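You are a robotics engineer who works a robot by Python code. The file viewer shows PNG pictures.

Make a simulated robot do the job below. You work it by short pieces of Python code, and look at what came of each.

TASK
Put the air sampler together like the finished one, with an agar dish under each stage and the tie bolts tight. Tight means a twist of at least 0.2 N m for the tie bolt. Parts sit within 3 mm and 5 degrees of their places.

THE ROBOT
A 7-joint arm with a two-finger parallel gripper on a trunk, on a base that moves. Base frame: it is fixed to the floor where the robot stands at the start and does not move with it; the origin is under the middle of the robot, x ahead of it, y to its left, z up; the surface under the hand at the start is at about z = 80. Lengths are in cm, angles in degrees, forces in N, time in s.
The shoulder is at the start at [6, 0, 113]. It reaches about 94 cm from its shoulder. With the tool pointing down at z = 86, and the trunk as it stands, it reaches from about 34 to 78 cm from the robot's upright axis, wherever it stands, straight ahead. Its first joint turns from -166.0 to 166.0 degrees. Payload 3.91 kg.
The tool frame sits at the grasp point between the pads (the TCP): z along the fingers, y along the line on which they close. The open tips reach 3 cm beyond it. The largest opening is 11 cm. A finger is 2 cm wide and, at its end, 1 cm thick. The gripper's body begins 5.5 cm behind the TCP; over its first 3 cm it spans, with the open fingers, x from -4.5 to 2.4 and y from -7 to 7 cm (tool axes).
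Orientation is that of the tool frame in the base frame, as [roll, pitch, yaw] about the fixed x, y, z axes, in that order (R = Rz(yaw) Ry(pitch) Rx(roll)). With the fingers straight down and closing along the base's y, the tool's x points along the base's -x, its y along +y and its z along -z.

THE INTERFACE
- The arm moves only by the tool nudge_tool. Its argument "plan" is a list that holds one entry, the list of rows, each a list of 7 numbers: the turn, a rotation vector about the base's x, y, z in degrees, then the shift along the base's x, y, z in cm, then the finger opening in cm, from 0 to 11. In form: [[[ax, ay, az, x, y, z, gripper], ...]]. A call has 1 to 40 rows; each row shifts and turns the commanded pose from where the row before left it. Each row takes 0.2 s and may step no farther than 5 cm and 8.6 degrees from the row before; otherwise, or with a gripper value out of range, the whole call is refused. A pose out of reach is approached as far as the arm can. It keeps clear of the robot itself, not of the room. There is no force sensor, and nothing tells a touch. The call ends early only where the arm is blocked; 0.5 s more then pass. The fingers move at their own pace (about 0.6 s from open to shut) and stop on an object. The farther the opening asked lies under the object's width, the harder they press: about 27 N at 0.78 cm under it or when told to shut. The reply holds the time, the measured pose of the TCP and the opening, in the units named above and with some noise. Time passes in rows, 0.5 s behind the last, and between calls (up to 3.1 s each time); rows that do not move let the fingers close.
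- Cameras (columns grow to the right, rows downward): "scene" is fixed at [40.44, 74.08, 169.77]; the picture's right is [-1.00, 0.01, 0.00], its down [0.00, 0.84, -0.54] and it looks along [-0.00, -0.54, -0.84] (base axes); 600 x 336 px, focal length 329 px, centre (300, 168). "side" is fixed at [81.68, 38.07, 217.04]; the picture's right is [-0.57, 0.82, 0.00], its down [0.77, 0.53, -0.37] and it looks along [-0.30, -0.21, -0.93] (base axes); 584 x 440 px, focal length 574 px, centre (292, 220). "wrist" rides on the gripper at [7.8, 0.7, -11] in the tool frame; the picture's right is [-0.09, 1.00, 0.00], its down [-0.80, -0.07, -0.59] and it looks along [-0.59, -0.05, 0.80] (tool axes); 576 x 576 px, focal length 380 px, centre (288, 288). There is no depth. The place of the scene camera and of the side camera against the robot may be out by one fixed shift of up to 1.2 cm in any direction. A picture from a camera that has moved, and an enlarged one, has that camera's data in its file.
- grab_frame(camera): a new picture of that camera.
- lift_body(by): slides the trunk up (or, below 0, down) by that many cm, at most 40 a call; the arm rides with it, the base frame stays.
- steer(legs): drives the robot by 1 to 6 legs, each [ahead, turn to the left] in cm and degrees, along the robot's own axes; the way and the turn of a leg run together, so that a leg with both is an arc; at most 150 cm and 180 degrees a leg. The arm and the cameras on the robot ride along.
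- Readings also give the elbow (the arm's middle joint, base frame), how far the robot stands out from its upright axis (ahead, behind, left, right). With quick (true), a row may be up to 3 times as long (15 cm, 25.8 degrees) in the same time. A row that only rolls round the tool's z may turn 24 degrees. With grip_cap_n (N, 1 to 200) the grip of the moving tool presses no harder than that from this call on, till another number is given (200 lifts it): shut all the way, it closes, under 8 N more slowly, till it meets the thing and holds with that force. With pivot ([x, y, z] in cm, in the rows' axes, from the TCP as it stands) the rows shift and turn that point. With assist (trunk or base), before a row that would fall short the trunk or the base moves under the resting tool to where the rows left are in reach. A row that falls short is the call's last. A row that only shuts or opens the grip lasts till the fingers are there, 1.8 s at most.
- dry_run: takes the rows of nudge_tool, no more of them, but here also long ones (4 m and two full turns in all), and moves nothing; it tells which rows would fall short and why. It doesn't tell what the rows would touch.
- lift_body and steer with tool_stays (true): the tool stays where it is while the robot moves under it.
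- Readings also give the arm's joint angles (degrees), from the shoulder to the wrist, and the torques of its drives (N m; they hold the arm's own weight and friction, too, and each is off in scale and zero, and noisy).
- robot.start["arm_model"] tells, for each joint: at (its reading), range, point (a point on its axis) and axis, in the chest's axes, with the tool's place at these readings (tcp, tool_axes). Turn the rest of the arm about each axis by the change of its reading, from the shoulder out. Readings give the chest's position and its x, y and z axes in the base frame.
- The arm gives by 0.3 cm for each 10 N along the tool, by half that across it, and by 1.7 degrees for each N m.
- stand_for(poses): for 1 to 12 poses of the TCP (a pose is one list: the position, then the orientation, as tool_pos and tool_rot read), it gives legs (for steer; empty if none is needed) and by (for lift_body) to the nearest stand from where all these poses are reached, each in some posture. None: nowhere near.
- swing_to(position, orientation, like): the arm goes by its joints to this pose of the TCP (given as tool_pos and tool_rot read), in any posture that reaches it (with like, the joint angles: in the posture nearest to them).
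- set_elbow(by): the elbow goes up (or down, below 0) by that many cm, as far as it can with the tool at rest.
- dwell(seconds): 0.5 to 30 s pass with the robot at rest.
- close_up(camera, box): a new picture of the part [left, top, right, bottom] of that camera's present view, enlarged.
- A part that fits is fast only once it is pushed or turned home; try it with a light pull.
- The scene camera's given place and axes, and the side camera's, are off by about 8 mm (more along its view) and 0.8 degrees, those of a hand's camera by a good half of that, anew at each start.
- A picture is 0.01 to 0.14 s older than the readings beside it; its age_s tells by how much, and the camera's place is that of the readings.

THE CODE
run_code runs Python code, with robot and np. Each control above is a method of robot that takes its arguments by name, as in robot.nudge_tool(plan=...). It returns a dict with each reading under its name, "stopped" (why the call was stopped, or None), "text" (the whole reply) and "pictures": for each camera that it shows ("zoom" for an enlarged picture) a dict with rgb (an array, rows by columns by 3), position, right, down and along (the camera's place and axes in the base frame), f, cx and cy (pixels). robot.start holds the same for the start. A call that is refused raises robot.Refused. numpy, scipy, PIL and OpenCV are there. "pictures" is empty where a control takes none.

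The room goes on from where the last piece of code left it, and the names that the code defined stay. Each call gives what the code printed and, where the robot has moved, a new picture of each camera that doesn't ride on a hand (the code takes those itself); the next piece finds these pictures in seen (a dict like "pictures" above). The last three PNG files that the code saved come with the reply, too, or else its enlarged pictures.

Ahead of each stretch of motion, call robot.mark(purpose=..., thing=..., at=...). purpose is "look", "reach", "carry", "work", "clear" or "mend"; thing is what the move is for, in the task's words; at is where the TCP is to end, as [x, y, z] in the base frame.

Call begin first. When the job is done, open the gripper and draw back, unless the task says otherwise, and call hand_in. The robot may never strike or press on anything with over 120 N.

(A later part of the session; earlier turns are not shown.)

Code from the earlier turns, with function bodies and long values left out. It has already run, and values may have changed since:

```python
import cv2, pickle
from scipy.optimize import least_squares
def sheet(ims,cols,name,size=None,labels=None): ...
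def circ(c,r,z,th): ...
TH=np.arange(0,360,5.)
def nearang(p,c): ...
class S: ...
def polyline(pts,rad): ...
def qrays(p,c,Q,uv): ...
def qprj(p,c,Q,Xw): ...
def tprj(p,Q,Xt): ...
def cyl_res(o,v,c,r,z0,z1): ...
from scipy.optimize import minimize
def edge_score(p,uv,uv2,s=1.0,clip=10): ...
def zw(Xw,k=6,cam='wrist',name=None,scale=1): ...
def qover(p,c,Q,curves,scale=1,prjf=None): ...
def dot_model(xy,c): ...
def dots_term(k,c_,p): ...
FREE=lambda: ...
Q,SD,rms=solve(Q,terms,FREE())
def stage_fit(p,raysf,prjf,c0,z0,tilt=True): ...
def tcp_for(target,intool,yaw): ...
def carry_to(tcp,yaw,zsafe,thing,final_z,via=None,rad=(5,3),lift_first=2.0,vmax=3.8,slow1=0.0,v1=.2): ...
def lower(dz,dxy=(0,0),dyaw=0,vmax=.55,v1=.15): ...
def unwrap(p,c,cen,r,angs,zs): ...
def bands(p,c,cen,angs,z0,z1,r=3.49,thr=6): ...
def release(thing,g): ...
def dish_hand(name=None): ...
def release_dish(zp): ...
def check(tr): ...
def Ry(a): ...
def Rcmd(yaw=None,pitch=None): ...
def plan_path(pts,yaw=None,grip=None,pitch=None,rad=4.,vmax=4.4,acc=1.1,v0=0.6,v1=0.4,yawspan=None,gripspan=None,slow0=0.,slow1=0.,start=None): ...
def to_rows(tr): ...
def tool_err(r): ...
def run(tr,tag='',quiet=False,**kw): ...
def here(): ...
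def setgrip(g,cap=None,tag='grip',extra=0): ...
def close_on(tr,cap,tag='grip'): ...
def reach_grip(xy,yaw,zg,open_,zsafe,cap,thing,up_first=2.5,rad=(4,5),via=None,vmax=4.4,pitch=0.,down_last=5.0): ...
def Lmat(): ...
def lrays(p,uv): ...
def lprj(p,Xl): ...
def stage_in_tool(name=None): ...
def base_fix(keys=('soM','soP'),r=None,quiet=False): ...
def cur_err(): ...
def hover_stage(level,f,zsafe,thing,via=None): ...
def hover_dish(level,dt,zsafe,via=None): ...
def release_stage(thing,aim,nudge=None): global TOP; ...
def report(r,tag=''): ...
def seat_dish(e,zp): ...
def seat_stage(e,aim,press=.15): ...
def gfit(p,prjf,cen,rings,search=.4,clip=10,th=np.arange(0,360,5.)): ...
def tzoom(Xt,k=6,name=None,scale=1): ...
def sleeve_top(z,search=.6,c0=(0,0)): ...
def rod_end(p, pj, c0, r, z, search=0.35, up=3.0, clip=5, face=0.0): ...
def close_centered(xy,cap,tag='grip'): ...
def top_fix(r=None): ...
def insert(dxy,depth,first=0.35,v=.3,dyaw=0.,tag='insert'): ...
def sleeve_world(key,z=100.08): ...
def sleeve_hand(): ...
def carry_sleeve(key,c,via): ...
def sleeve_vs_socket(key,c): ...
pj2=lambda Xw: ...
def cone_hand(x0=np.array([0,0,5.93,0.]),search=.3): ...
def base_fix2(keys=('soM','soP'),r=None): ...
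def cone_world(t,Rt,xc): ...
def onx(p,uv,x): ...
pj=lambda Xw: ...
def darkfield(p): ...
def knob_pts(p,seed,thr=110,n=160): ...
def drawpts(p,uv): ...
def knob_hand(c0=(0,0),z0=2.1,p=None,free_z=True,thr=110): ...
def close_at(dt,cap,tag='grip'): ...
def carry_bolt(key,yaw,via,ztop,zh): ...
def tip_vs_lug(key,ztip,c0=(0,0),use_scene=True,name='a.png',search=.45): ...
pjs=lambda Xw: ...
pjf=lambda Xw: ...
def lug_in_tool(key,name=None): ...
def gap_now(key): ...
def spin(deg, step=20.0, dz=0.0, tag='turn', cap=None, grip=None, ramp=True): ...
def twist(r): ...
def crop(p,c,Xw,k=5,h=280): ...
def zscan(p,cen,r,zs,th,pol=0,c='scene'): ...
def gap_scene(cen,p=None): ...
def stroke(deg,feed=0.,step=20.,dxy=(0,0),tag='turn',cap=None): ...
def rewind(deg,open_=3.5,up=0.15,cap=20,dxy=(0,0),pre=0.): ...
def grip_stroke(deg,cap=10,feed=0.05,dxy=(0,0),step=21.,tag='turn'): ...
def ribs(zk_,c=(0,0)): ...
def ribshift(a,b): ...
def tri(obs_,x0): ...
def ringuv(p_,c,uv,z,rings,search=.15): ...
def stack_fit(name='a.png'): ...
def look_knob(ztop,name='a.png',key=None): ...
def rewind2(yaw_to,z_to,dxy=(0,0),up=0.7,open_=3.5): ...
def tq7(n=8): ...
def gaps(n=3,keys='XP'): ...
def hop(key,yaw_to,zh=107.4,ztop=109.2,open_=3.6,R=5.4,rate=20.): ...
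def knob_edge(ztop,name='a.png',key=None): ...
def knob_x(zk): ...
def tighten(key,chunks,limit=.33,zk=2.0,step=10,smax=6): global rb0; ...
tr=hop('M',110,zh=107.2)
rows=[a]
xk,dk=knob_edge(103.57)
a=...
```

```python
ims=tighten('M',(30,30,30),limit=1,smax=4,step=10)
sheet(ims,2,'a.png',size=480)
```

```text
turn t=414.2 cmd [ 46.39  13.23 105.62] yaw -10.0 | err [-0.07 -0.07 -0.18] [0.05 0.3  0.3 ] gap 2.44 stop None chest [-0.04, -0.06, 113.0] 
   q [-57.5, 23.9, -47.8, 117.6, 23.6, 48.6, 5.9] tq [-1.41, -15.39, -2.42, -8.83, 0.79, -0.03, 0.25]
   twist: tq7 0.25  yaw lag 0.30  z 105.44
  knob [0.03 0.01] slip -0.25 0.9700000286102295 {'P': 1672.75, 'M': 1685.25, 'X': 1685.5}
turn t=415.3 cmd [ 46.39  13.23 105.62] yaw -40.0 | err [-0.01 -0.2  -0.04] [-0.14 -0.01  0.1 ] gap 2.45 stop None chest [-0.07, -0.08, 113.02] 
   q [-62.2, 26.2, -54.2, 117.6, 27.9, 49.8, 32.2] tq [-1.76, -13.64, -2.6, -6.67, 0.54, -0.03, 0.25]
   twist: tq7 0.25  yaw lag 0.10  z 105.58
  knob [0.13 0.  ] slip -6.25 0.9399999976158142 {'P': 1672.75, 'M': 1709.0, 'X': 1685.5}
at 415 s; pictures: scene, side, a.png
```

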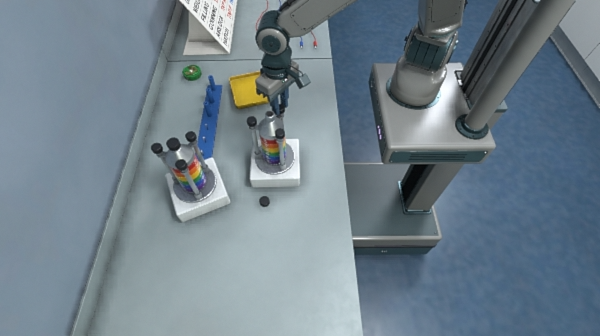

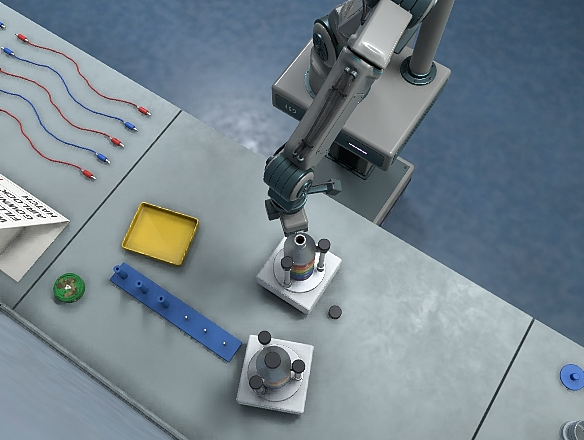

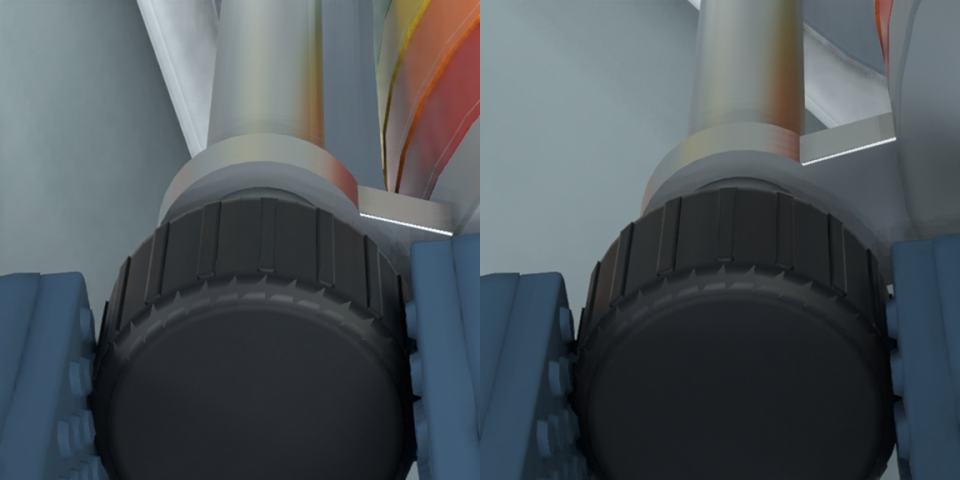

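```python
ims=tighten('M',(16,16),limit=1,smax=40,step=8)
if len(ims)<2: ims+=tighten('M',(16,),limit=1,smax=40,step=8)
p=gaps(2,'XP')
sheet(ims,2,'a.png',size=480)
```

```text
turn t=416.2 cmd [ 46.39  13.23 105.62] yaw -56.0 | err [-0.16 -0.12  0.11] [-0.11  0.17 -0.  ] gap 2.44 stop None chest [-0.08, -0.08, 113.03] 
   q [-65.5, 28.4, -58.7, 117.5, 31.1, 51.3, 45.5] tq [-0.12, -12.8, -3.39, -7.41, 0.55, -0.23, 0.24]
   twist: tq7 0.24  yaw lag -0.00  z 105.73
  knob [-0.    0.01] slip 4.25 0.8799999952316284 {'P': 1672.75, 'M': 1729.25, 'X': 1685.5}
turn t=417.0 cmd [ 46.39  13.23 105.62] yaw -72.0 | err [-0.13 -0.13  0.12] [-0.16  0.16  0.1 ] gap 2.45 stop None chest [-0.08, -0.04, 113.03] 
   q [-67.6, 30.2, -62.0, 117.5, 33.9, 52.6, 58.8] tq [-0.39, -13.18, -4.41, -6.31, 0.13, -0.21, 0.15]
   twist: tq7 0.15  yaw lag 0.10  z 105.74
  knob [0.02 0.01] slip 4.25 0.9200000166893005 {'P': 1672.75, 'M': 1749.5, 'X': 1685.5}
X knob low, lug top, lug low [102.26 100.77 100.17] diff 1.49 spread [1.49 1.49]
P knob low, lug top, lug low [102.33 100.83 100.18] diff 1.5 spread [1.5 1.5]
at 417 s; pictures: scene, side, a.png
```

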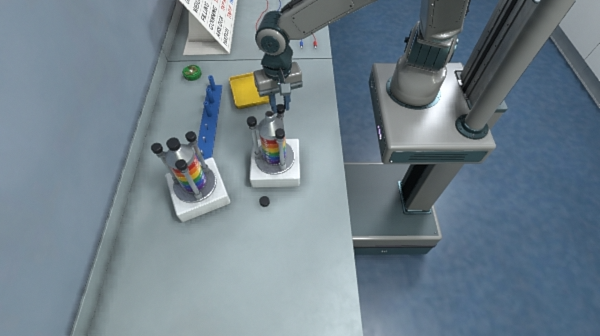

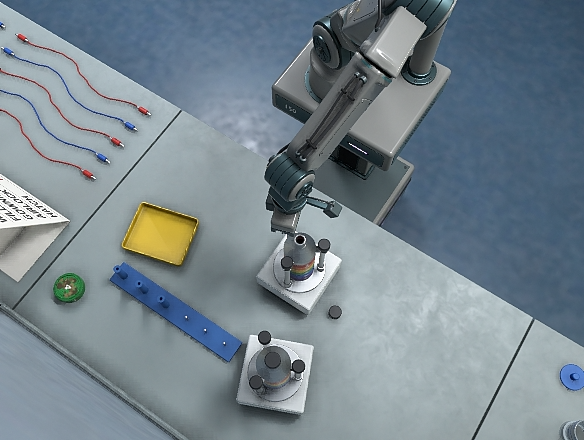

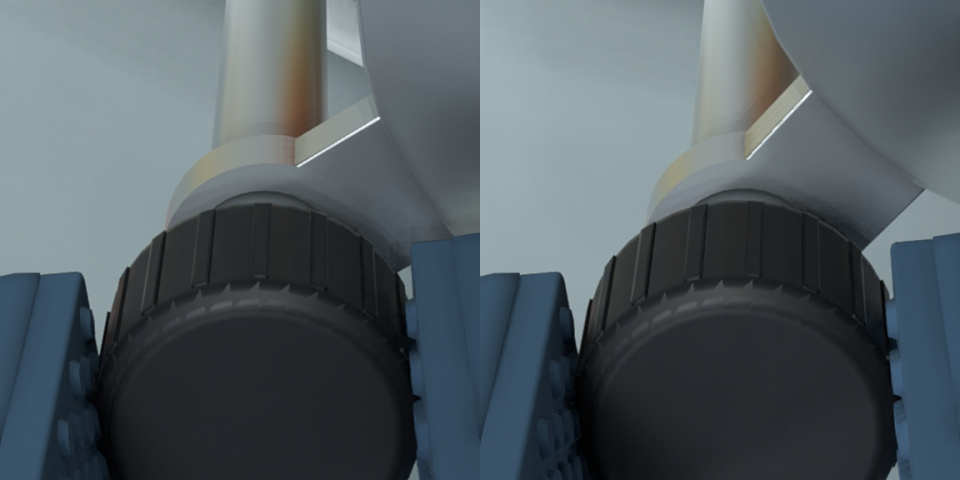

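```python
r=release('tie bolt',3.2)
tr=hop('X',40,zh=107.2)
r=run(tr,'hop',**({'quick':True} if np.abs(np.diff(tr[:,3])).max()>8.5 else {}))
xk,dk=knob_edge(103.54,key='X')
```

```text
release t=417.5 cmd [ 46.39  13.23 105.62] yaw -72.0 | err [-0.04 -0.19 -0.06] [-0.16  0.16 -0.4 ] gap 3.16 stop None chest [-0.07, -0.06, 113.03] 
   q [-67.6, 30.3, -62.1, 117.5, 34.0, 52.7, 59.2] tq [-0.51, -12.51, -3.77, -6.23, 0.06, 0.09, 0.06]
hop t=420.6 cmd [ 53.81  17.65 107.2 ] yaw 40.0 | err [0.02 0.08 0.09] [-0.21  0.09 -0.1 ] gap 3.57 stop None chest [-0.05, -0.05, 112.98] 
   q [-45.5, 30.4, -34.0, 99.2, 19.7, 56.6, -35.7] tq [-0.63, -17.63, -2.76, -6.89, 0.0, 0.03, 0.06]
   knob [0.218 0.015] 3.75 score 0.99 to go [-0.177 -0.128] top z 103.54
at 421 s; pictures: scene, side, a.png
```

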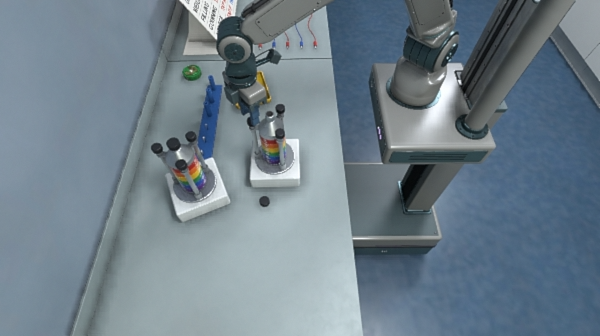

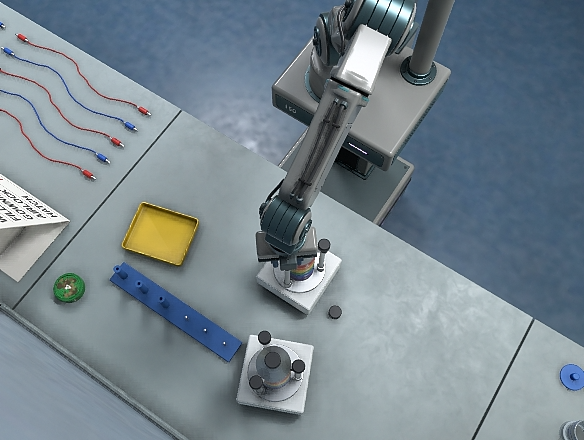

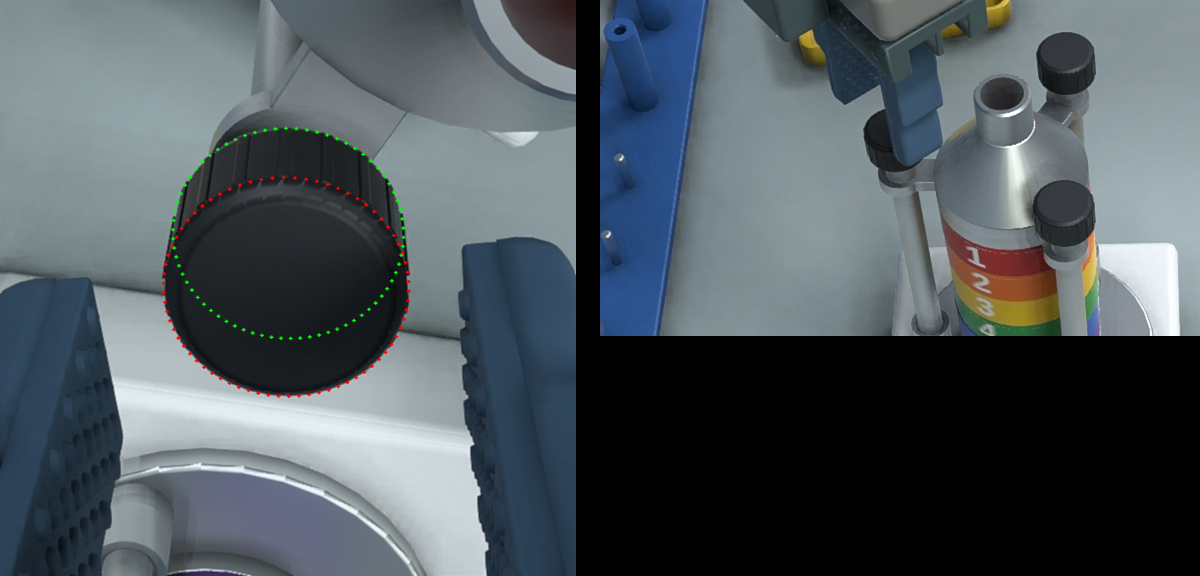

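```python
a=here(); rows=[a]
for f,dz in((.5,.25),(.75,.75),(.75,1.3),(.75,1.7)):
    b=a.copy(); b[:2]+=f*dk; b[2]-=dz; b[4]=3.2; rows.append(b)
r=run(np.array(rows),'down')
xk,dk=knob_edge(103.54)
robot.mark(purpose='work',thing='tie bolt',at=[float(S.pos[0]),float(S.pos[1]),105.5])
if np.abs(dk).max()<.25:
    a=here(); b=a.copy(); b[:2]+=.6*dk; c_=b.copy(); c_[4]=0
    r=run(np.array([a,b,c_]),'grip',grip_cap_n=200)
    c=knob_x(2.0); rb0,p=ribs(2.0,(c[0],0)); ims=[p['rgb']]
    ims+=tighten('X',(14,),limit=1,smax=40,step=7)
    ims+=tighten('X',(14,),limit=1,smax=40,step=7)
    sheet(ims,3,'a.png',size=420)
```

```text
down t=421.6 cmd [ 53.68  17.56 105.5 ] yaw 40.0 | err [ 0.09 -0.17  0.28] [-0.13  0.15 -0.1 ] gap 3.15 stop None chest [-0.06, -0.06, 112.98] 
   q [-44.8, 31.3, -33.2, 100.6, 20.4, 54.3, -36.5] tq [-0.46, -17.77, -2.35, -6.52, -0.03, -0.07, 0.0]
   knob [-0.112  0.081] 2.24 score 0.98 to go [0.034 0.134] top z 103.54
grip t=422.3 cmd [ 53.7   17.64 105.5 ] yaw 40.0 | err [-0.08 -0.24  0.33] [-0.14  0.01 -0.1 ] gap 2.48 stop None chest [-0.07, -0.06, 112.98] 
   q [-44.9, 31.3, -33.2, 100.7, 20.4, 54.2, -36.4] tq [-1.02, -17.39, -2.52, -6.87, -0.04, 0.02, 0.08]
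turn t=423.1 cmd [ 53.7   17.64 105.5 ] yaw 26.0 | err [-0.06 -0.2   0.31] [-0.13  0.05  0.5 ] gap 2.47 stop None chest [-0.08, -0.07, 112.99] 
   q [-46.8, 32.0, -35.8, 100.7, 22.2, 54.7, -24.5] tq [-0.63, -15.85, -2.83, -5.98, 0.29, 0.17, 0.37]
   twist: tq7 0.37  yaw lag 0.50  z 105.81
  knob [0.02 0.01] slip 6.25 0.7699999809265137 {'P': 1672.75, 'M': 1749.5, 'X': 1705.75}
turn t=423.9 cmd [ 53.7   17.64 105.5 ] yaw 12.0 | err [-0.03 -0.16  0.12] [-0.12  0.08 -0.1 ] gap 2.48 stop None chest [-0.06, -0.05, 112.98] 
   q [-48.8, 32.9, -38.8, 100.6, 24.3, 55.3, -11.5] tq [-1.09, -17.4, -3.16, -6.24, 0.22, 0.12, 0.17]
   twist: tq7 0.17  yaw lag -0.10  z 105.62
  knob [0.05 0.01] slip 5.0 0.949999988079071 {'P': 1672.75, 'M': 1749.5, 'X': 1724.75}
at 424 s; pictures: scene, side, a.png
```

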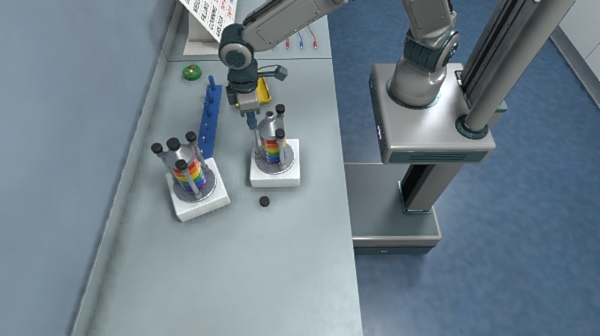

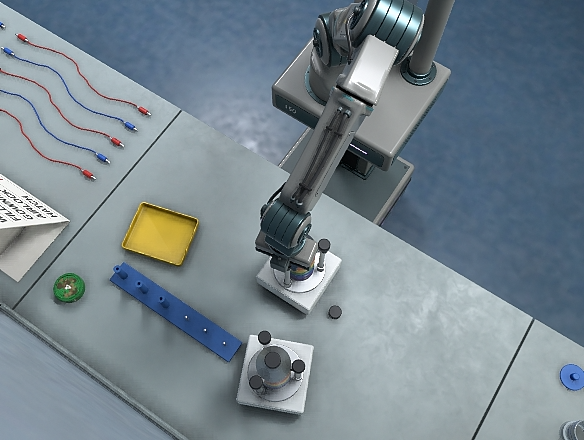

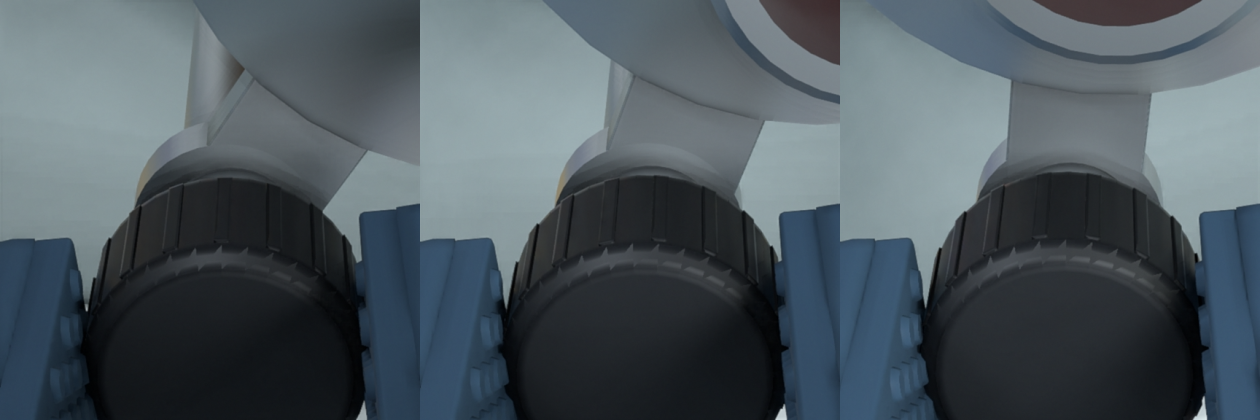

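```python
print(Q['cap'],[k for k in Q if not k.startswith('v')])
ps=zw(np.r_[Q['cap'][:2],81],6,'scene'); pd=zw(np.r_[Q['cap'][:2],81],6,'side')
pm=zw(np.r_[71.7,26.6,104.5],6,'scene')
ims=[]
for p,c,Xw in((ps,'scene',np.r_[Q['cap'][:2],81]),(pd,'side',np.r_[Q['cap'][:2],81]),(pm,'scene',np.r_[71.7,26.6,104.5])):
    u,v=qprj(p,c,Q,Xw); im=cv2.resize(np.clip((p['rgb']/255.)**.6*255,0,255).astype('uint8'),None,fx=4,fy=4,interpolation=cv2.INTER_CUBIC); ims.append(im[max(int(v*4)-250,0):int(v*4)+250,int(u*4)-250:int(u*4)+250])
sheet(ims,3,'a.png')
```

```text
[51.749 29.816] ['scene', 'side', 'wrist', 'z_sn', 'z_pad', 'z_so', 'z_lug', 'z_ctop', 'z_cap', 'z_b', 'z_t', 'z_f', 'z_fcap', 's1n', 's2n', 's3n', 's4n', 's5n', 's6n', 'padM', 'padP', 'padX', 'soM', 'soP', 'soX', 'lug1', 'lug2', 'lug3', 'ctop', 'cap', 'b1', 'b2', 'b3', 't1', 't2', 't3', 'fX', 'fM', 'fP', 'fcap', 'dA', 'dB', 'dC', 'dD', 'dE', 'dF', 'ra', 'za', 'ri', 'zr', 'zt', 'fe', 'fw', 'rs', 'hs', 'cb', 'psi', 'Rso', 'Rpad', 'Rd', 's6c', 's6a', 's3c', 's3a', 's2c', 's2a', 's1c', 's1a']
at 424 s; pictures: a.png
```

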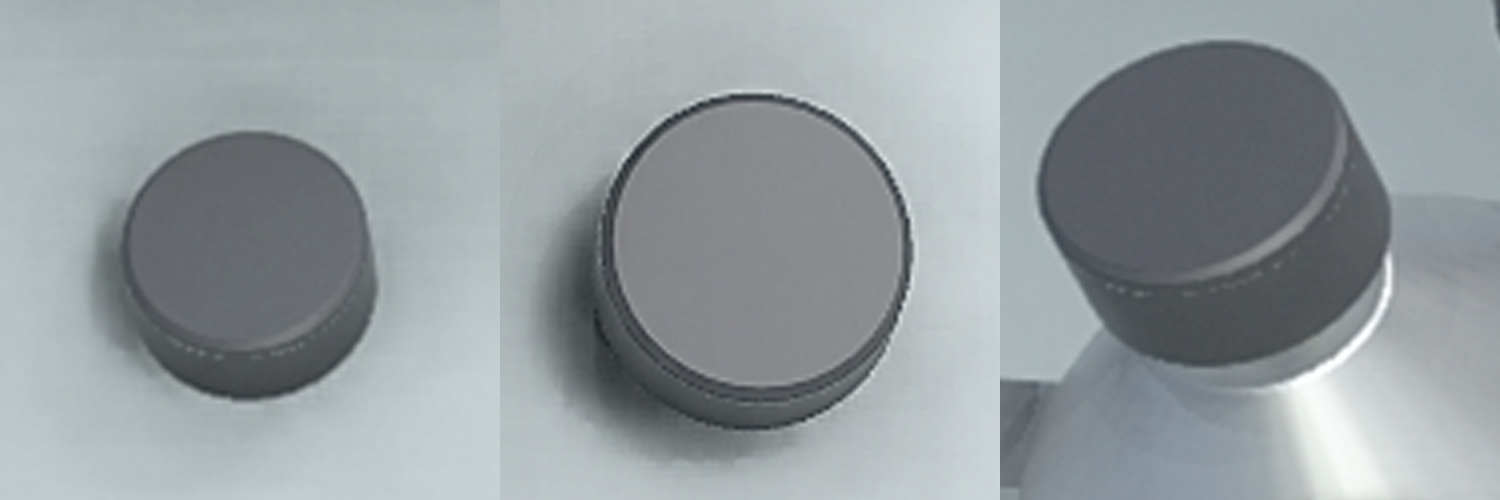

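```python
print(Q['z_cap'],Q['z_fcap'],Q['fcap'])
data=[]
for p,c in((ps,'scene'),(pd,'side')):
    uv=knob_pts(p,qprj(p,c,Q,np.r_[Q['cap'][:2],81.2]),thr=105,n=300); data.append(qrays(p,c,Q,uv)); print(c,len(uv))
def res(x): return np.concatenate([cyl_res(o,v,x,x[2],80.0,x[3]) for o,v in data])
s=least_squares(res,[51.75,29.8,1.55,81.7],loss='soft_l1',f_scale=.02); print(s.x,np.abs(s.fun).mean()); CAP=s.x
for (o,v),c in zip(data,('scene','side')):
    s=least_squares(lambda x:cyl_res(o,v,x,x[2],80.0,x[3]),CAP,loss='soft_l1',f_scale=.02); print(c,s.x,np.abs(s.fun).mean())
# model cap
uv=knob_pts(pm,qprj(pm,'scene',Q,np.r_[Q['fcap'][:2],105.5]),thr=100,n=300); o,v=qrays(pm,'scene',Q,uv)
s=least_squares(lambda x:cyl_res(o,v,np.r_[x[0],Q['fcap'][1]],x[1],x[2],x[3]),[Q['fcap'][0],1.55,104.4,106.1],loss='soft_l1',f_scale=.02); print('model',s.x,np.abs(s.fun).mean())
a=nearang(pm,Q['fcap']); print('neck foot',zscan(pm,np.r_[s.x[0],Q['fcap'][1]],1.2,np.arange(103.2,104.1,.02),a+np.arange(-40,41,4.)))
ims=[qover(p,c,Q,[circ(CAP,CAP[2],80,TH),circ(CAP,CAP[2],CAP[3],TH)],2) for p,c in((ps,'scene'),(pd,'side'))]
sheet(ims,2,'a.png',size=700)
```

```text
81.45420043210922 106.15668293238903 [71.681 26.597]
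scene 300
side 300
[51.954 29.721  1.747 80.687] 0.07895946596634525
scene [51.944 29.704  1.728 80.663] 0.049617276876181955
side [52.043 29.779  1.71  81.71 ] 0.0910342799018196
model [ 73.996   1.716  92.68  107.961] 0.7545762102829356
neck foot (103.9, 10.5)
at 424 s; pictures: a.png
```

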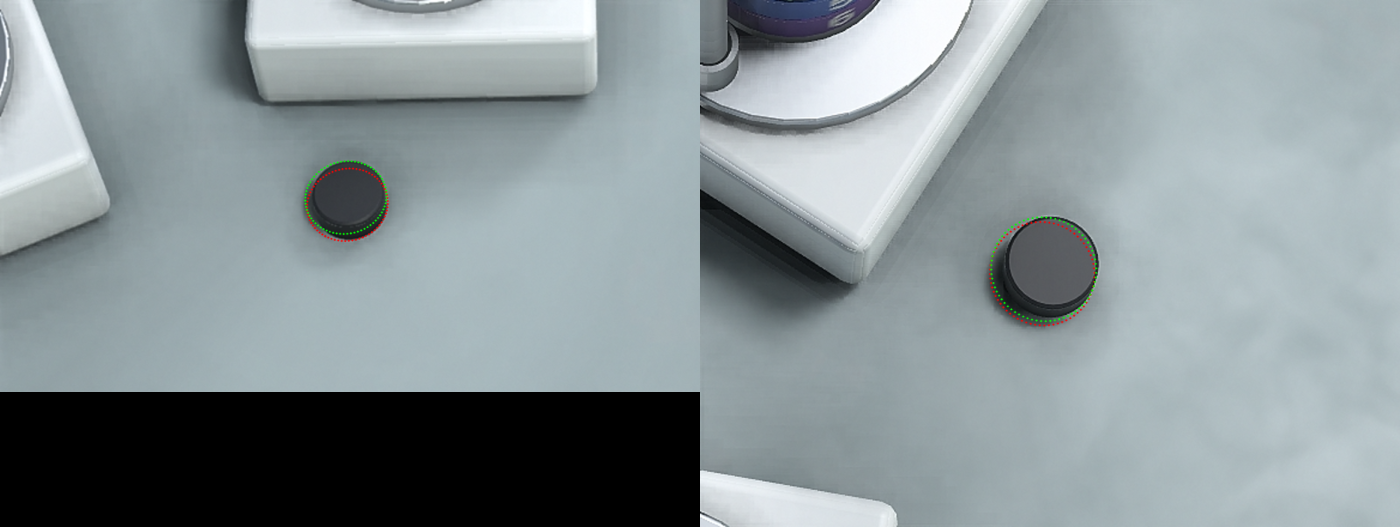

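```python
def cylscore(p,c,x,z0,z1,s):
    a=nearang(p,x[:2]); pj=lambda X:qprj(p,c,Q,X); t=0
    for z,th in((z0,a+np.arange(-88,89,4.)),(z1,a+180+np.arange(-88,89,4.))):
        t+=edge_score(p,pj(circ(x[:2],x[2],z,th)),pj(circ(x[:2],x[2],z,th+.5)),s,25/s)
    return t/2
x=np.array([51.75,29.816,1.5,81.5])
for s_ in(2.,1.2):
    o=minimize(lambda x:-(cylscore(ps,'scene',x,80,x[3],s_)+cylscore(pd,'side',x,80,x[3],s_)),x,method='Nelder-Mead',options=dict(initial_simplex=np.r_[[x],x+np.eye(4)*.08],xatol=1e-3,fatol=1e-4)); x=o.x; print(x,-o.fun)
CAP=x
y=np.array([71.68,1.5,104.6,106.1])
for s_ in(2.,1.2):
    o=minimize(lambda y:-cylscore(pm,'scene',np.r_[y[0],Q['fcap'][1],y[1]],y[2],y[3],s_),y,method='Nelder-Mead',options=dict(initial_simplex=np.r_[[y],y+np.eye(4)*.08],xatol=1e-3,fatol=1e-4)); y=o.x; print('model',y,-o.fun)
cm=np.r_[y[0],Q['fcap'][1]]; a=nearang(pm,cm); print('neck foot',zscan(pm,cm,1.2,np.arange(103.2,104.1,.02),a+np.arange(-40,41,4.)))
ims=[]
for p,c,cen,rr,z0,z1 in((ps,'scene',CAP[:2],CAP[2],80,CAP[3]),(pd,'side',CAP[:2],CAP[2],80,CAP[3]),(pm,'scene',cm,y[1],y[2],y[3])):
    im=qover(p,c,Q,[circ(cen,rr,z0,TH),circ(cen,rr,z1,TH)],4); u,v=qprj(p,c,Q,np.r_[cen,z0+.7])*4; ims.append(im[int(v)-230:int(v)+230,int(u)-230:int(u)+230])
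sheet(ims,3,'a.png')
```

```text
[51.779 29.899  1.547 81.477] 1.6942169704467718
[51.779 29.893  1.539 81.445] 1.6980187586633857
model [ 71.79    1.535 104.611 105.998] 0.9440658293112065
model [ 71.789   1.536 104.612 105.998] 0.932864486723346
neck foot (103.78, 39.1)
at 424 s; pictures: a.png
```

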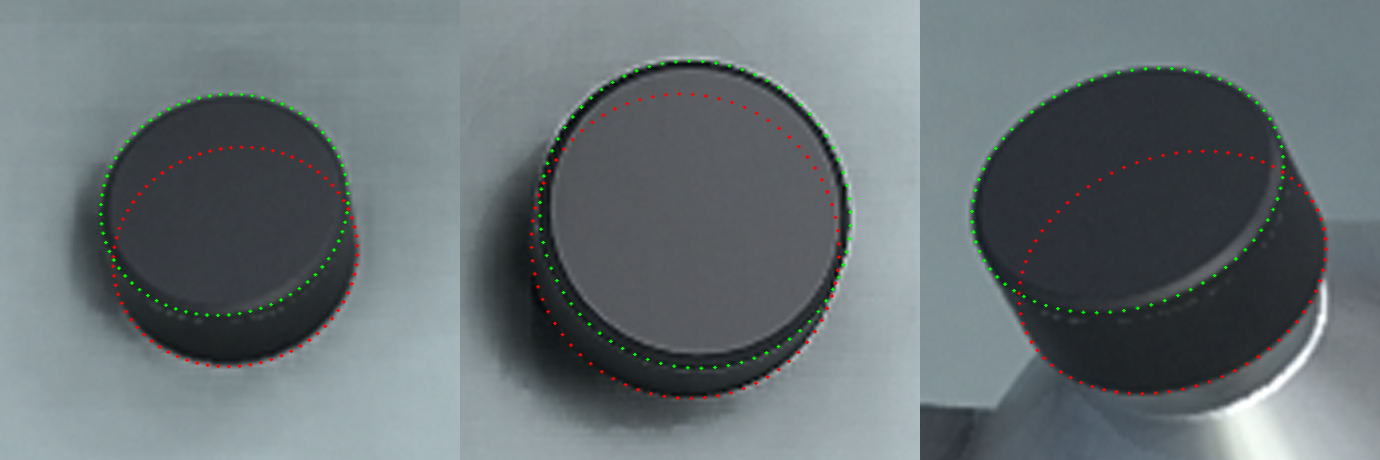

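```python
r=release('tie bolt',3.3)
goal=[CAP[0]+.05,CAP[1]+.12]
robot.mark(purpose='reach',thing='cap',at=[float(goal[0]),float(goal[1]),83.5])
pts=[[S.pos[0],S.pos[1],109.3],[goal[0],goal[1]+.6,109.3],[goal[0],goal[1],92.],[goal[0],goal[1],83.5]]
rads=[2.2,6,4]; _,s,sk=polyline([S.pos]+pts,rads)
tr=plan_path(pts,yaw=-90,grip=5.0,rad=rads,yawspan=(2.0,sk[2]+6.0),gripspan=(6,sk[2]+6),v0=.7,v1=.25,acc=.7,vmax=3.6)
print(len(tr)); print(tr.round(1)); check(tr)
```

```text
release t=424.5 cmd [ 53.7   17.64 105.5 ] yaw 12.0 | err [-0.02 -0.14  0.11] [-0.12  0.08 -0.2 ] gap 3.26 stop None chest [-0.07, -0.05, 112.98] 
   q [-48.8, 32.9, -38.7, 100.6, 24.3, 55.3, -11.5] tq [-0.6, -17.43, -3.21, -6.76, -0.03, 0.03, 0.04]
23
[[ 53.7  17.6 105.5  12.    3.3   0. ]
 [ 53.7  17.6 106.5  12.    3.3   0. ]
 [ 53.7  17.9 108.2   9.8   3.3   0. ]
 [ 53.4  19.5 109.2   2.1   3.3   0. ]
 [ 53.2  21.  109.3  -5.8   3.3   0. ]
 [ 53.   22.4 109.3 -13.7   3.4   0. ]
 [ 52.8  23.7 109.3 -21.5   3.5   0. ]
 [ 52.7  24.9 109.3 -29.4   3.7   0. ]
 [ 52.5  26.  109.2 -37.3   3.8   0. ]
 [ 52.3  27.1 108.8 -45.2   4.    0. ]
 [ 52.2  28.1 108.2 -53.    4.2   0. ]
 [ 52.1  29.  107.3 -60.9   4.3   0. ]
 [ 52.   29.6 106.1 -68.8   4.5   0. ]
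 [ 51.9  30.  104.7 -76.7   4.7   0. ]
 [ 51.8  30.3 103.  -84.5   4.9   0. ]
 [ 51.8  30.3 100.3 -90.    5.    0. ]
 [ 51.8  30.2  96.7 -90.    5.    0. ]
 [ 51.8  30.1  93.2 -90.    5.    0. ]
 [ 51.8  30.   89.9 -90.    5.    0. ]
 [ 51.8  30.   87.3 -90.    5.    0. ]
 [ 51.8  30.   85.3 -90.    5.    0. ]
 [ 51.8  30.   84.1 -90.    5.    0. ]
 [ 51.8  30.   83.5 -90.    5.    0. ]]
dry: every row is in reach
at 425 s; pictures: scene, side
```

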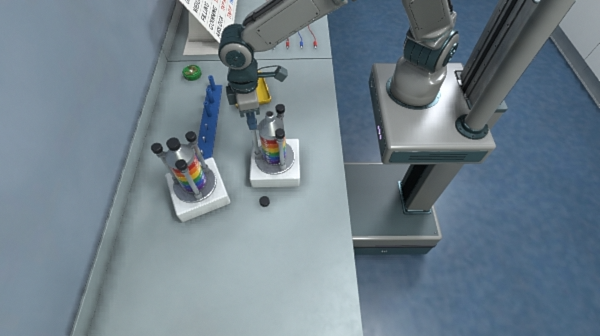

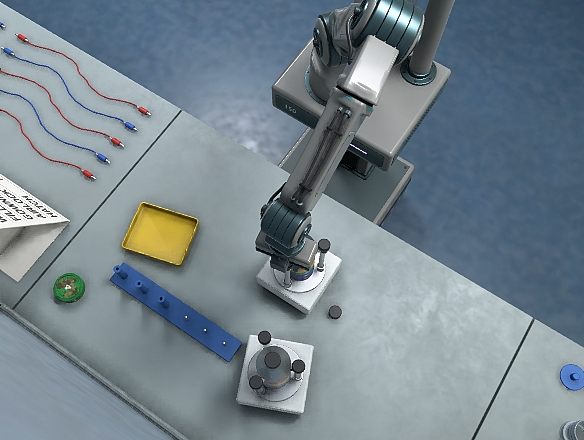

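```python
r=run(tr,'reach')
def cap_hand(zb,name='a.png',dzs=(0,),sides=88):
    p=tzoom([0,0,zb-.7],3.5); pj=lambda Xt:tprj(p,Q,Xt); best=None
    for dz in dzs:
        z=zb+dz; c,sc=gfit(p,pj,[-.5*dz,0],[(1.545,z,np.arange(-sides,sides+1,4.)),(1.545,z-1.4,180+np.arange(-sides,sides+1,4.))],search=.35,clip=10)
        if best is None or sc>best[0]: best=(sc,c,z)
    sc,c,z=best; print('  cap in tool',c.round(3),round(z,2),'score',round(sc,2))
    im=qover(p,None,None,[circ(c,1.545,z,TH),circ(c,1.545,z-1.4,TH)],prjf=pj)
    sheet([robot.grab_frame(camera='wrist')['pictures']['wrist']['rgb'],im],2,name); return np.r_[c,z]
xcap=cap_hand(r['tool_pos'][2]-80.0)
```

```text
reach t=429.2 cmd [51.83 30.01 83.5 ] yaw -90.0 | err [-0.17 -0.25 -0.04] [-0.2  0.1 -0.3] gap 4.98 stop None chest [-0.01, 0.04, 112.89] 
   q [-63.1, 65.2, -44.3, 94.2, 59.4, 47.3, 82.0] tq [-0.69, -23.15, -6.08, -3.37, 0.07, -0.09, -0.02]
  cap in tool [0.15  0.124] 3.46 score 0.52
at 429 s; pictures: scene, side, a.png
```

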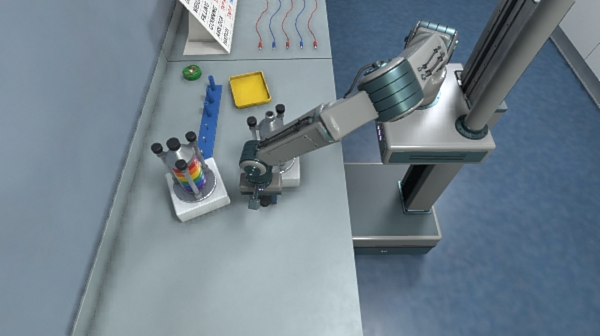

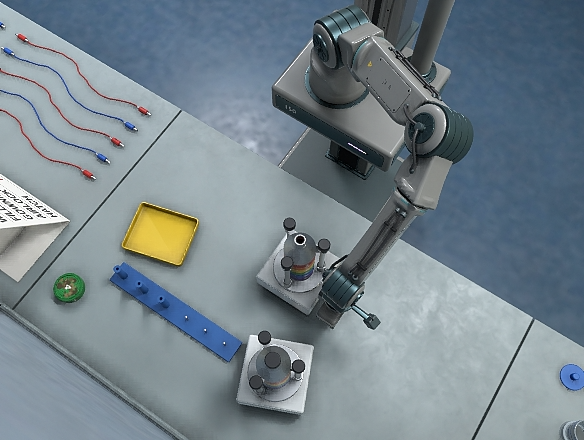

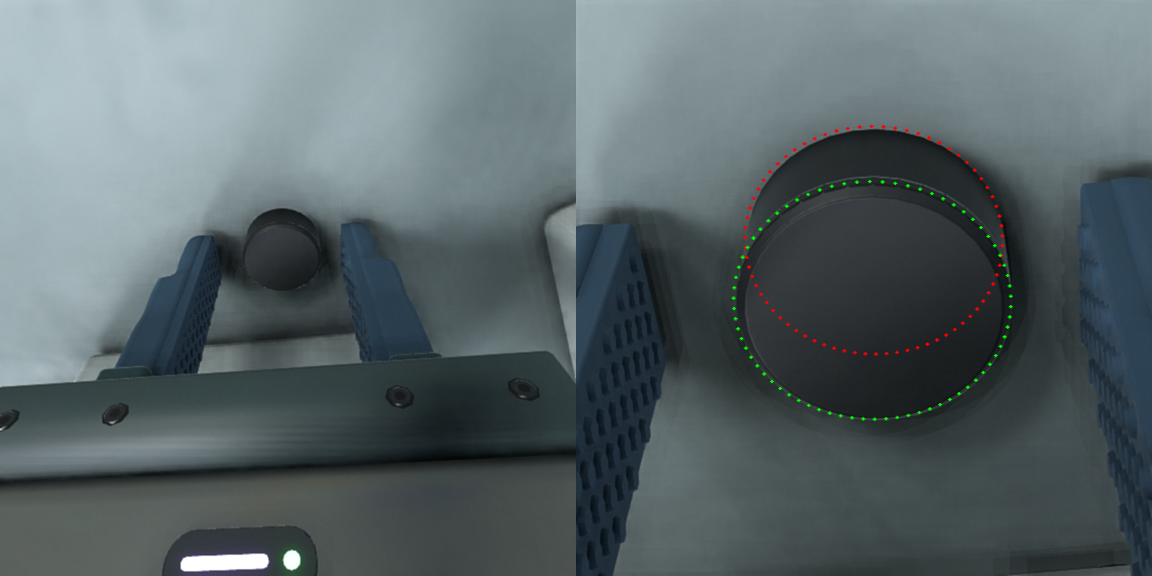

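```python
r=close_at([0.11,0.11,0],20)
zb=r['tool_pos'][2]-80.0
xcap=cap_hand(zb,sides=56)
print(r['finger_gap'])
if 2.7<r['finger_gap']<3.2:
    goal=Q['cb']-(Rcmd()@np.r_[xcap[0],0,0])[:2]+[0.08,0.14]
    tr=carry_to(np.r_[goal,109.95],-90,111.6,'cap',108.0,rad=(6,1.5),vmax=3.2,slow1=.3)
    print(tr.round(1)[::2]); check(tr)
```

```text
grip t=431.1 cmd [51.94 30.12 83.5 ] yaw -90.0 | err [-0.11 -0.07 -0.02] [-0.2  0.1 -0.3] gap 3.04 stop None chest [-0.01, 0.03, 112.89] 
   q [-63.0, 65.4, -44.3, 93.7, 59.3, 47.5, 82.4] tq [-0.52, -22.88, -5.94, -3.63, -0.02, 0.04, 0.01]
  cap in tool [-0.015 -0.005] 3.48 score 0.86
3.04
[[ 51.9  30.1  83.5 -90.    0.    0. ]
 [ 51.9  30.1  86.  -90.    0.    0. ]
 [ 51.9  30.1  91.  -90.    0.    0. ]
 [ 51.9  30.1  97.2 -90.    0.    0. ]
 [ 51.9  30.1 103.3 -90.    0.    0. ]
 [ 51.7  29.2 109.3 -90.    0.    0. ]
 [ 50.4  23.9 111.6 -90.    0.    0. ]
 [ 49.2  19.2 111.6 -90.    0.    0. ]
 [ 48.8  17.6 110.4 -90.    0.    0. ]
 [ 48.8  17.6 110.  -90.    0.    0. ]]
dry: every row is in reach
at 431 s; pictures: scene, side, a.png
```

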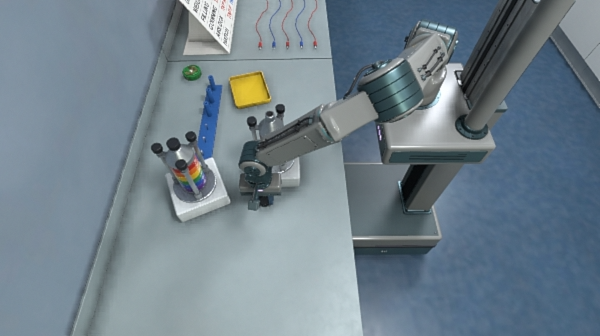

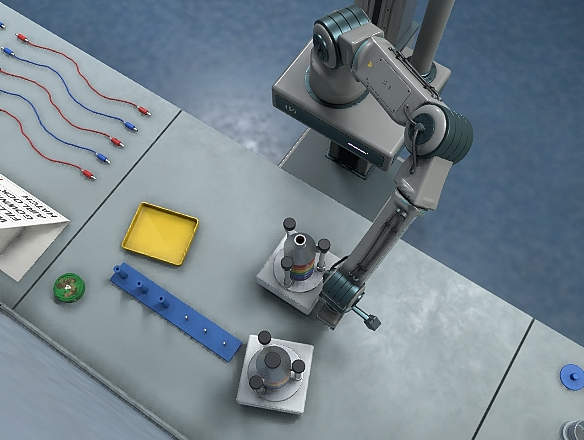

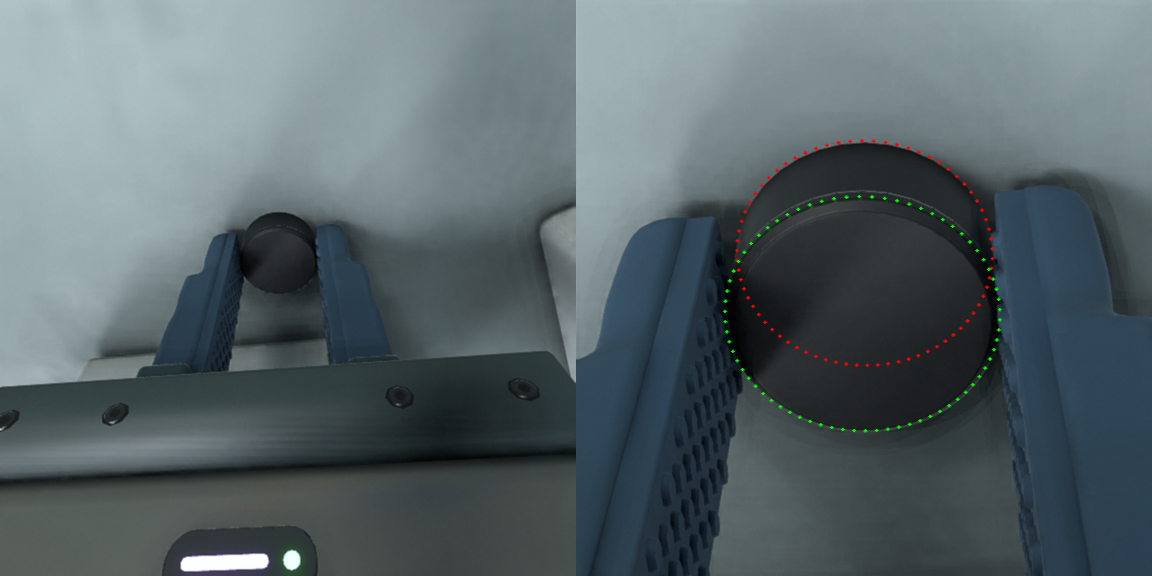

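```python
r=run(tr,'carry')
def neck_vs_cap(name='a.png'):
    r=S.last; tz=r['tool_pos'][2]; zf=tz-103.74
    p=tzoom([0,0,4.2],3.5); pj=lambda Xt:tprj(p,Q,Xt)
    c,sc=gfit(p,pj,[0,0],[(1.545,zb,np.arange(-56,57,4.)),(1.545,zb-1.4,180+np.arange(-56,57,4.))],search=.15,clip=10)
    th=np.arange(-70,71,4.); n,s2=gfit(p,pj,[0,0],[(1.22,zf,th)],search=.35,clip=12)
    d=Rcmd()@np.r_[n-c,0]; print('  cap',c.round(3),round(sc,2),'neck foot',n.round(3),round(s2,2),'to go',d[:2].round(3),'by reading',(Q['cb']-np.array(r['tool_pos'][:2])).round(2))
    im=qover(p,None,None,[circ(c,1.545,zb,TH),circ(n,1.22,zf,th)],prjf=pj)
    ps=zw(np.r_[Q['cb'],105.5],6,'scene'); u,v=qprj(ps,'scene',Q,np.r_[Q['cb'],105.8])*4
    im2=cv2.resize(np.clip((ps['rgb']/255.)**.7*255,0,255).astype('uint8'),None,fx=4,fy=4,interpolation=cv2.INTER_CUBIC)[int(v)-288:int(v)+288,int(u)-288:int(u)+288]
    sheet([im,im2],2,name); return d[:2]
d=neck_vs_cap()
```

```text
carry t=435.2 cmd [ 48.8   17.57 109.95] yaw -90.0 | err [ 0.15 -0.13 -0.01] [ 0.   0.  -0.2] gap 3.04 stop None chest [-0.02, 0.03, 112.92] 
   q [-72.2, 34.5, -67.7, 107.3, 35.9, 63.3, 80.9] tq [-0.43, -14.02, -4.86, -6.16, 0.02, -0.07, 0.0]
  cap [-0.028  0.01 ] 0.94 neck foot [ 0.012 -0.033] 0.87 to go [-0.044  0.041] by reading [-0.23 -0.02]
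at 435 s; pictures: scene, side, a.png
```

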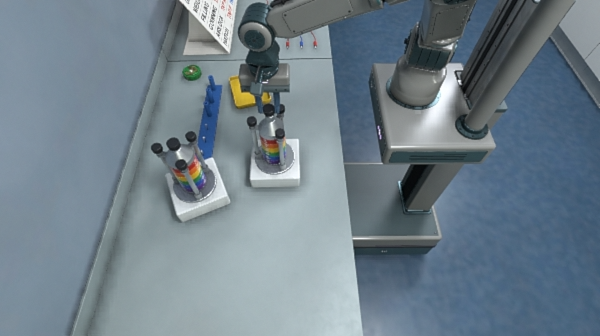

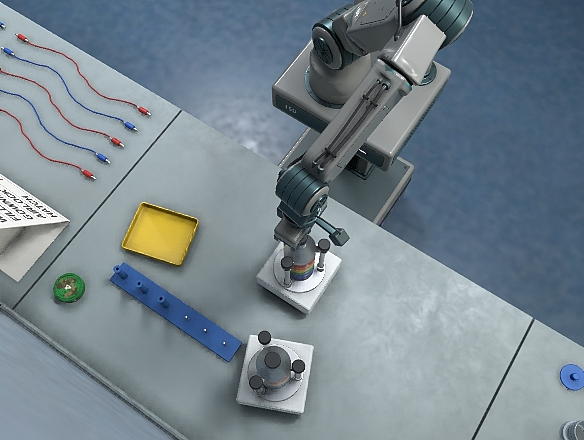

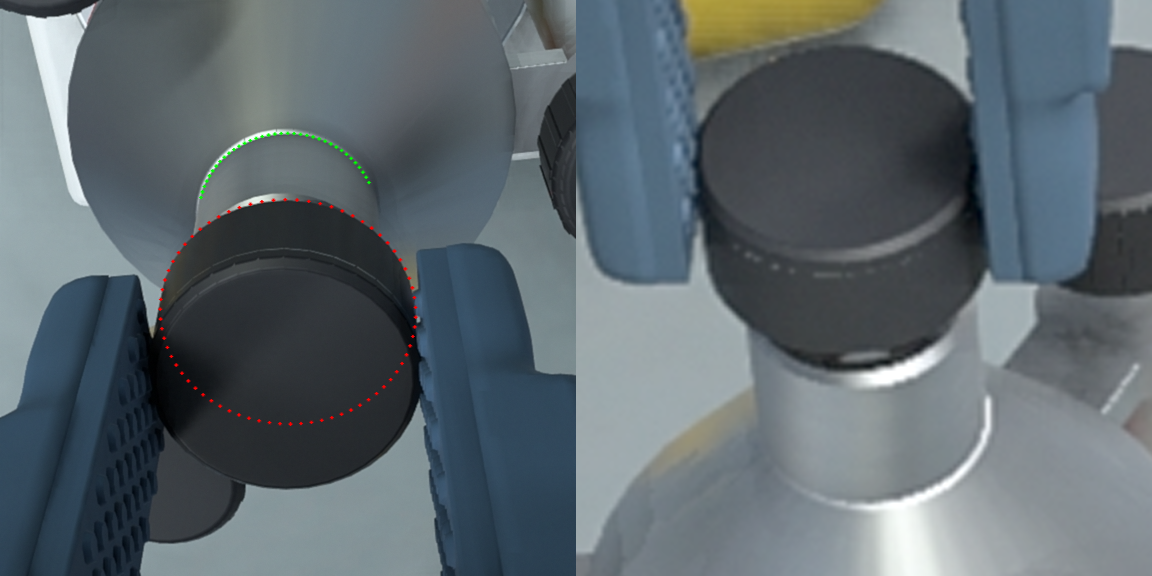

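```python
r=insert((-0.07,0.03),1.2,first=.35,v=.22)
d=neck_vs_cap()
```

```text
insert t=436.8 cmd [ 48.73  17.6  108.75] yaw -90.0 | err [-0.02 -0.07  0.26] [ 0.1 -0.3 -0.1] gap 3.04 stop None chest [-0.02, 0.02, 112.93] 
   q [-72.1, 34.8, -67.0, 108.4, 36.6, 61.7, 80.4] tq [-1.41, -12.15, -3.27, -4.33, -0.01, 0.38, 0.07]
  cap [-0.037  0.007] 0.97 neck foot [-0.015  0.071] 0.85 to go [0.065 0.022] by reading [ 0.01 -0.11]
at 437 s; pictures: scene, side, a.png
```

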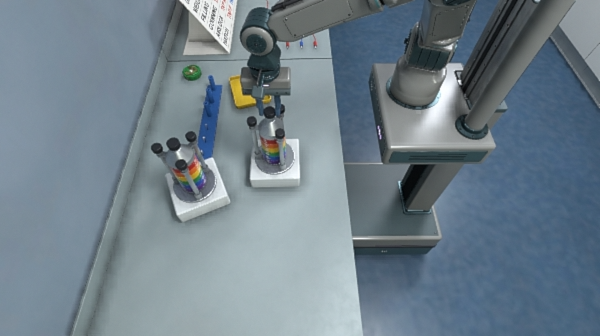

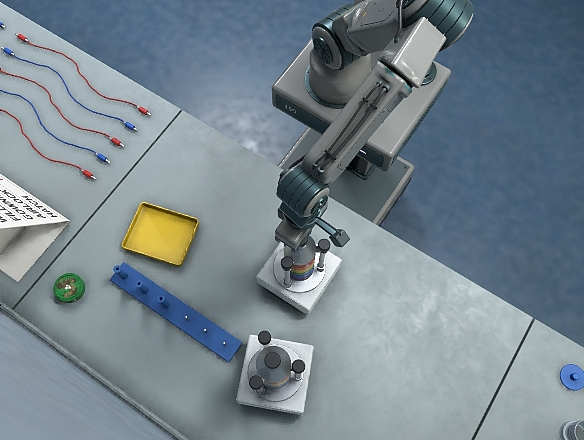

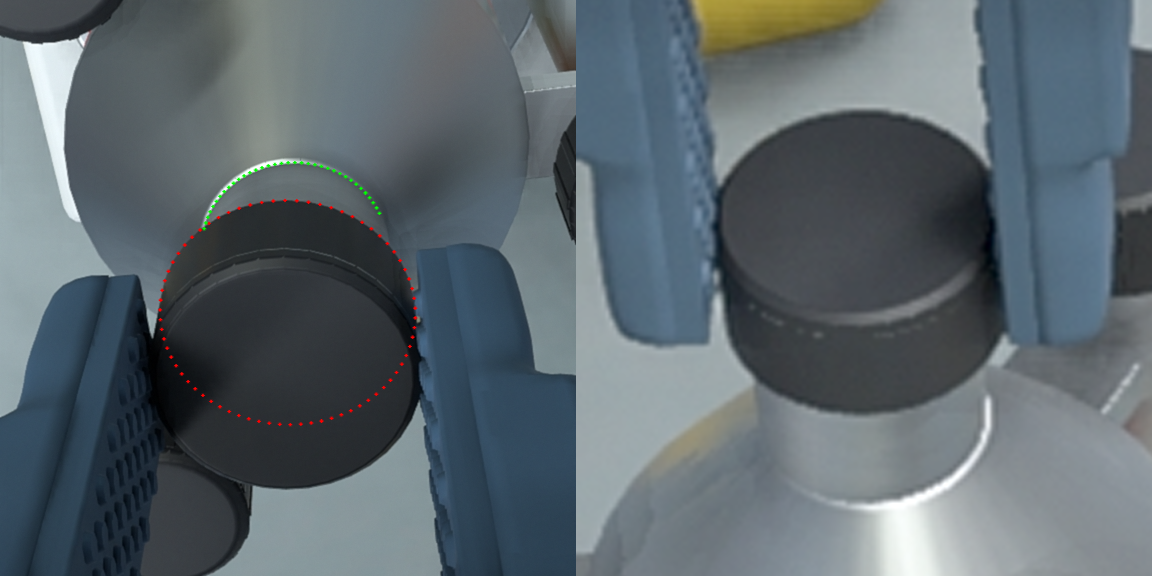

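```python
robot.mark(purpose='work',thing='cap',at=[48.75,17.6,107.9])
a=here(); rows=[a]
for dz in(.15,.3,.45,.6):
    b=a.copy(); b[2]-=dz; b[0]+=.03; b[1]+=.01; rows.append(b)
r=run(np.array(rows),'press',grip_cap_n=200)
d=neck_vs_cap()
```

```text
press t=437.9 cmd [ 48.76  17.61 108.15] yaw -90.0 | err [-0.04 -0.14 -0.06] [ 0.1 -0.2 -0.2] gap 3.01 stop None chest [0.01, 0.03, 112.92] 
   q [-71.5, 35.4, -66.2, 108.9, 37.3, 60.8, 79.9] tq [-1.32, -14.29, -4.23, -4.63, -0.07, 0.49, -0.01]
  cap [-0.038  0.009] 0.95 neck foot [0.093 0.002] 0.69 to go [-0.007  0.131] by reading [-0.   -0.05]
at 438 s; pictures: scene, side, a.png
```

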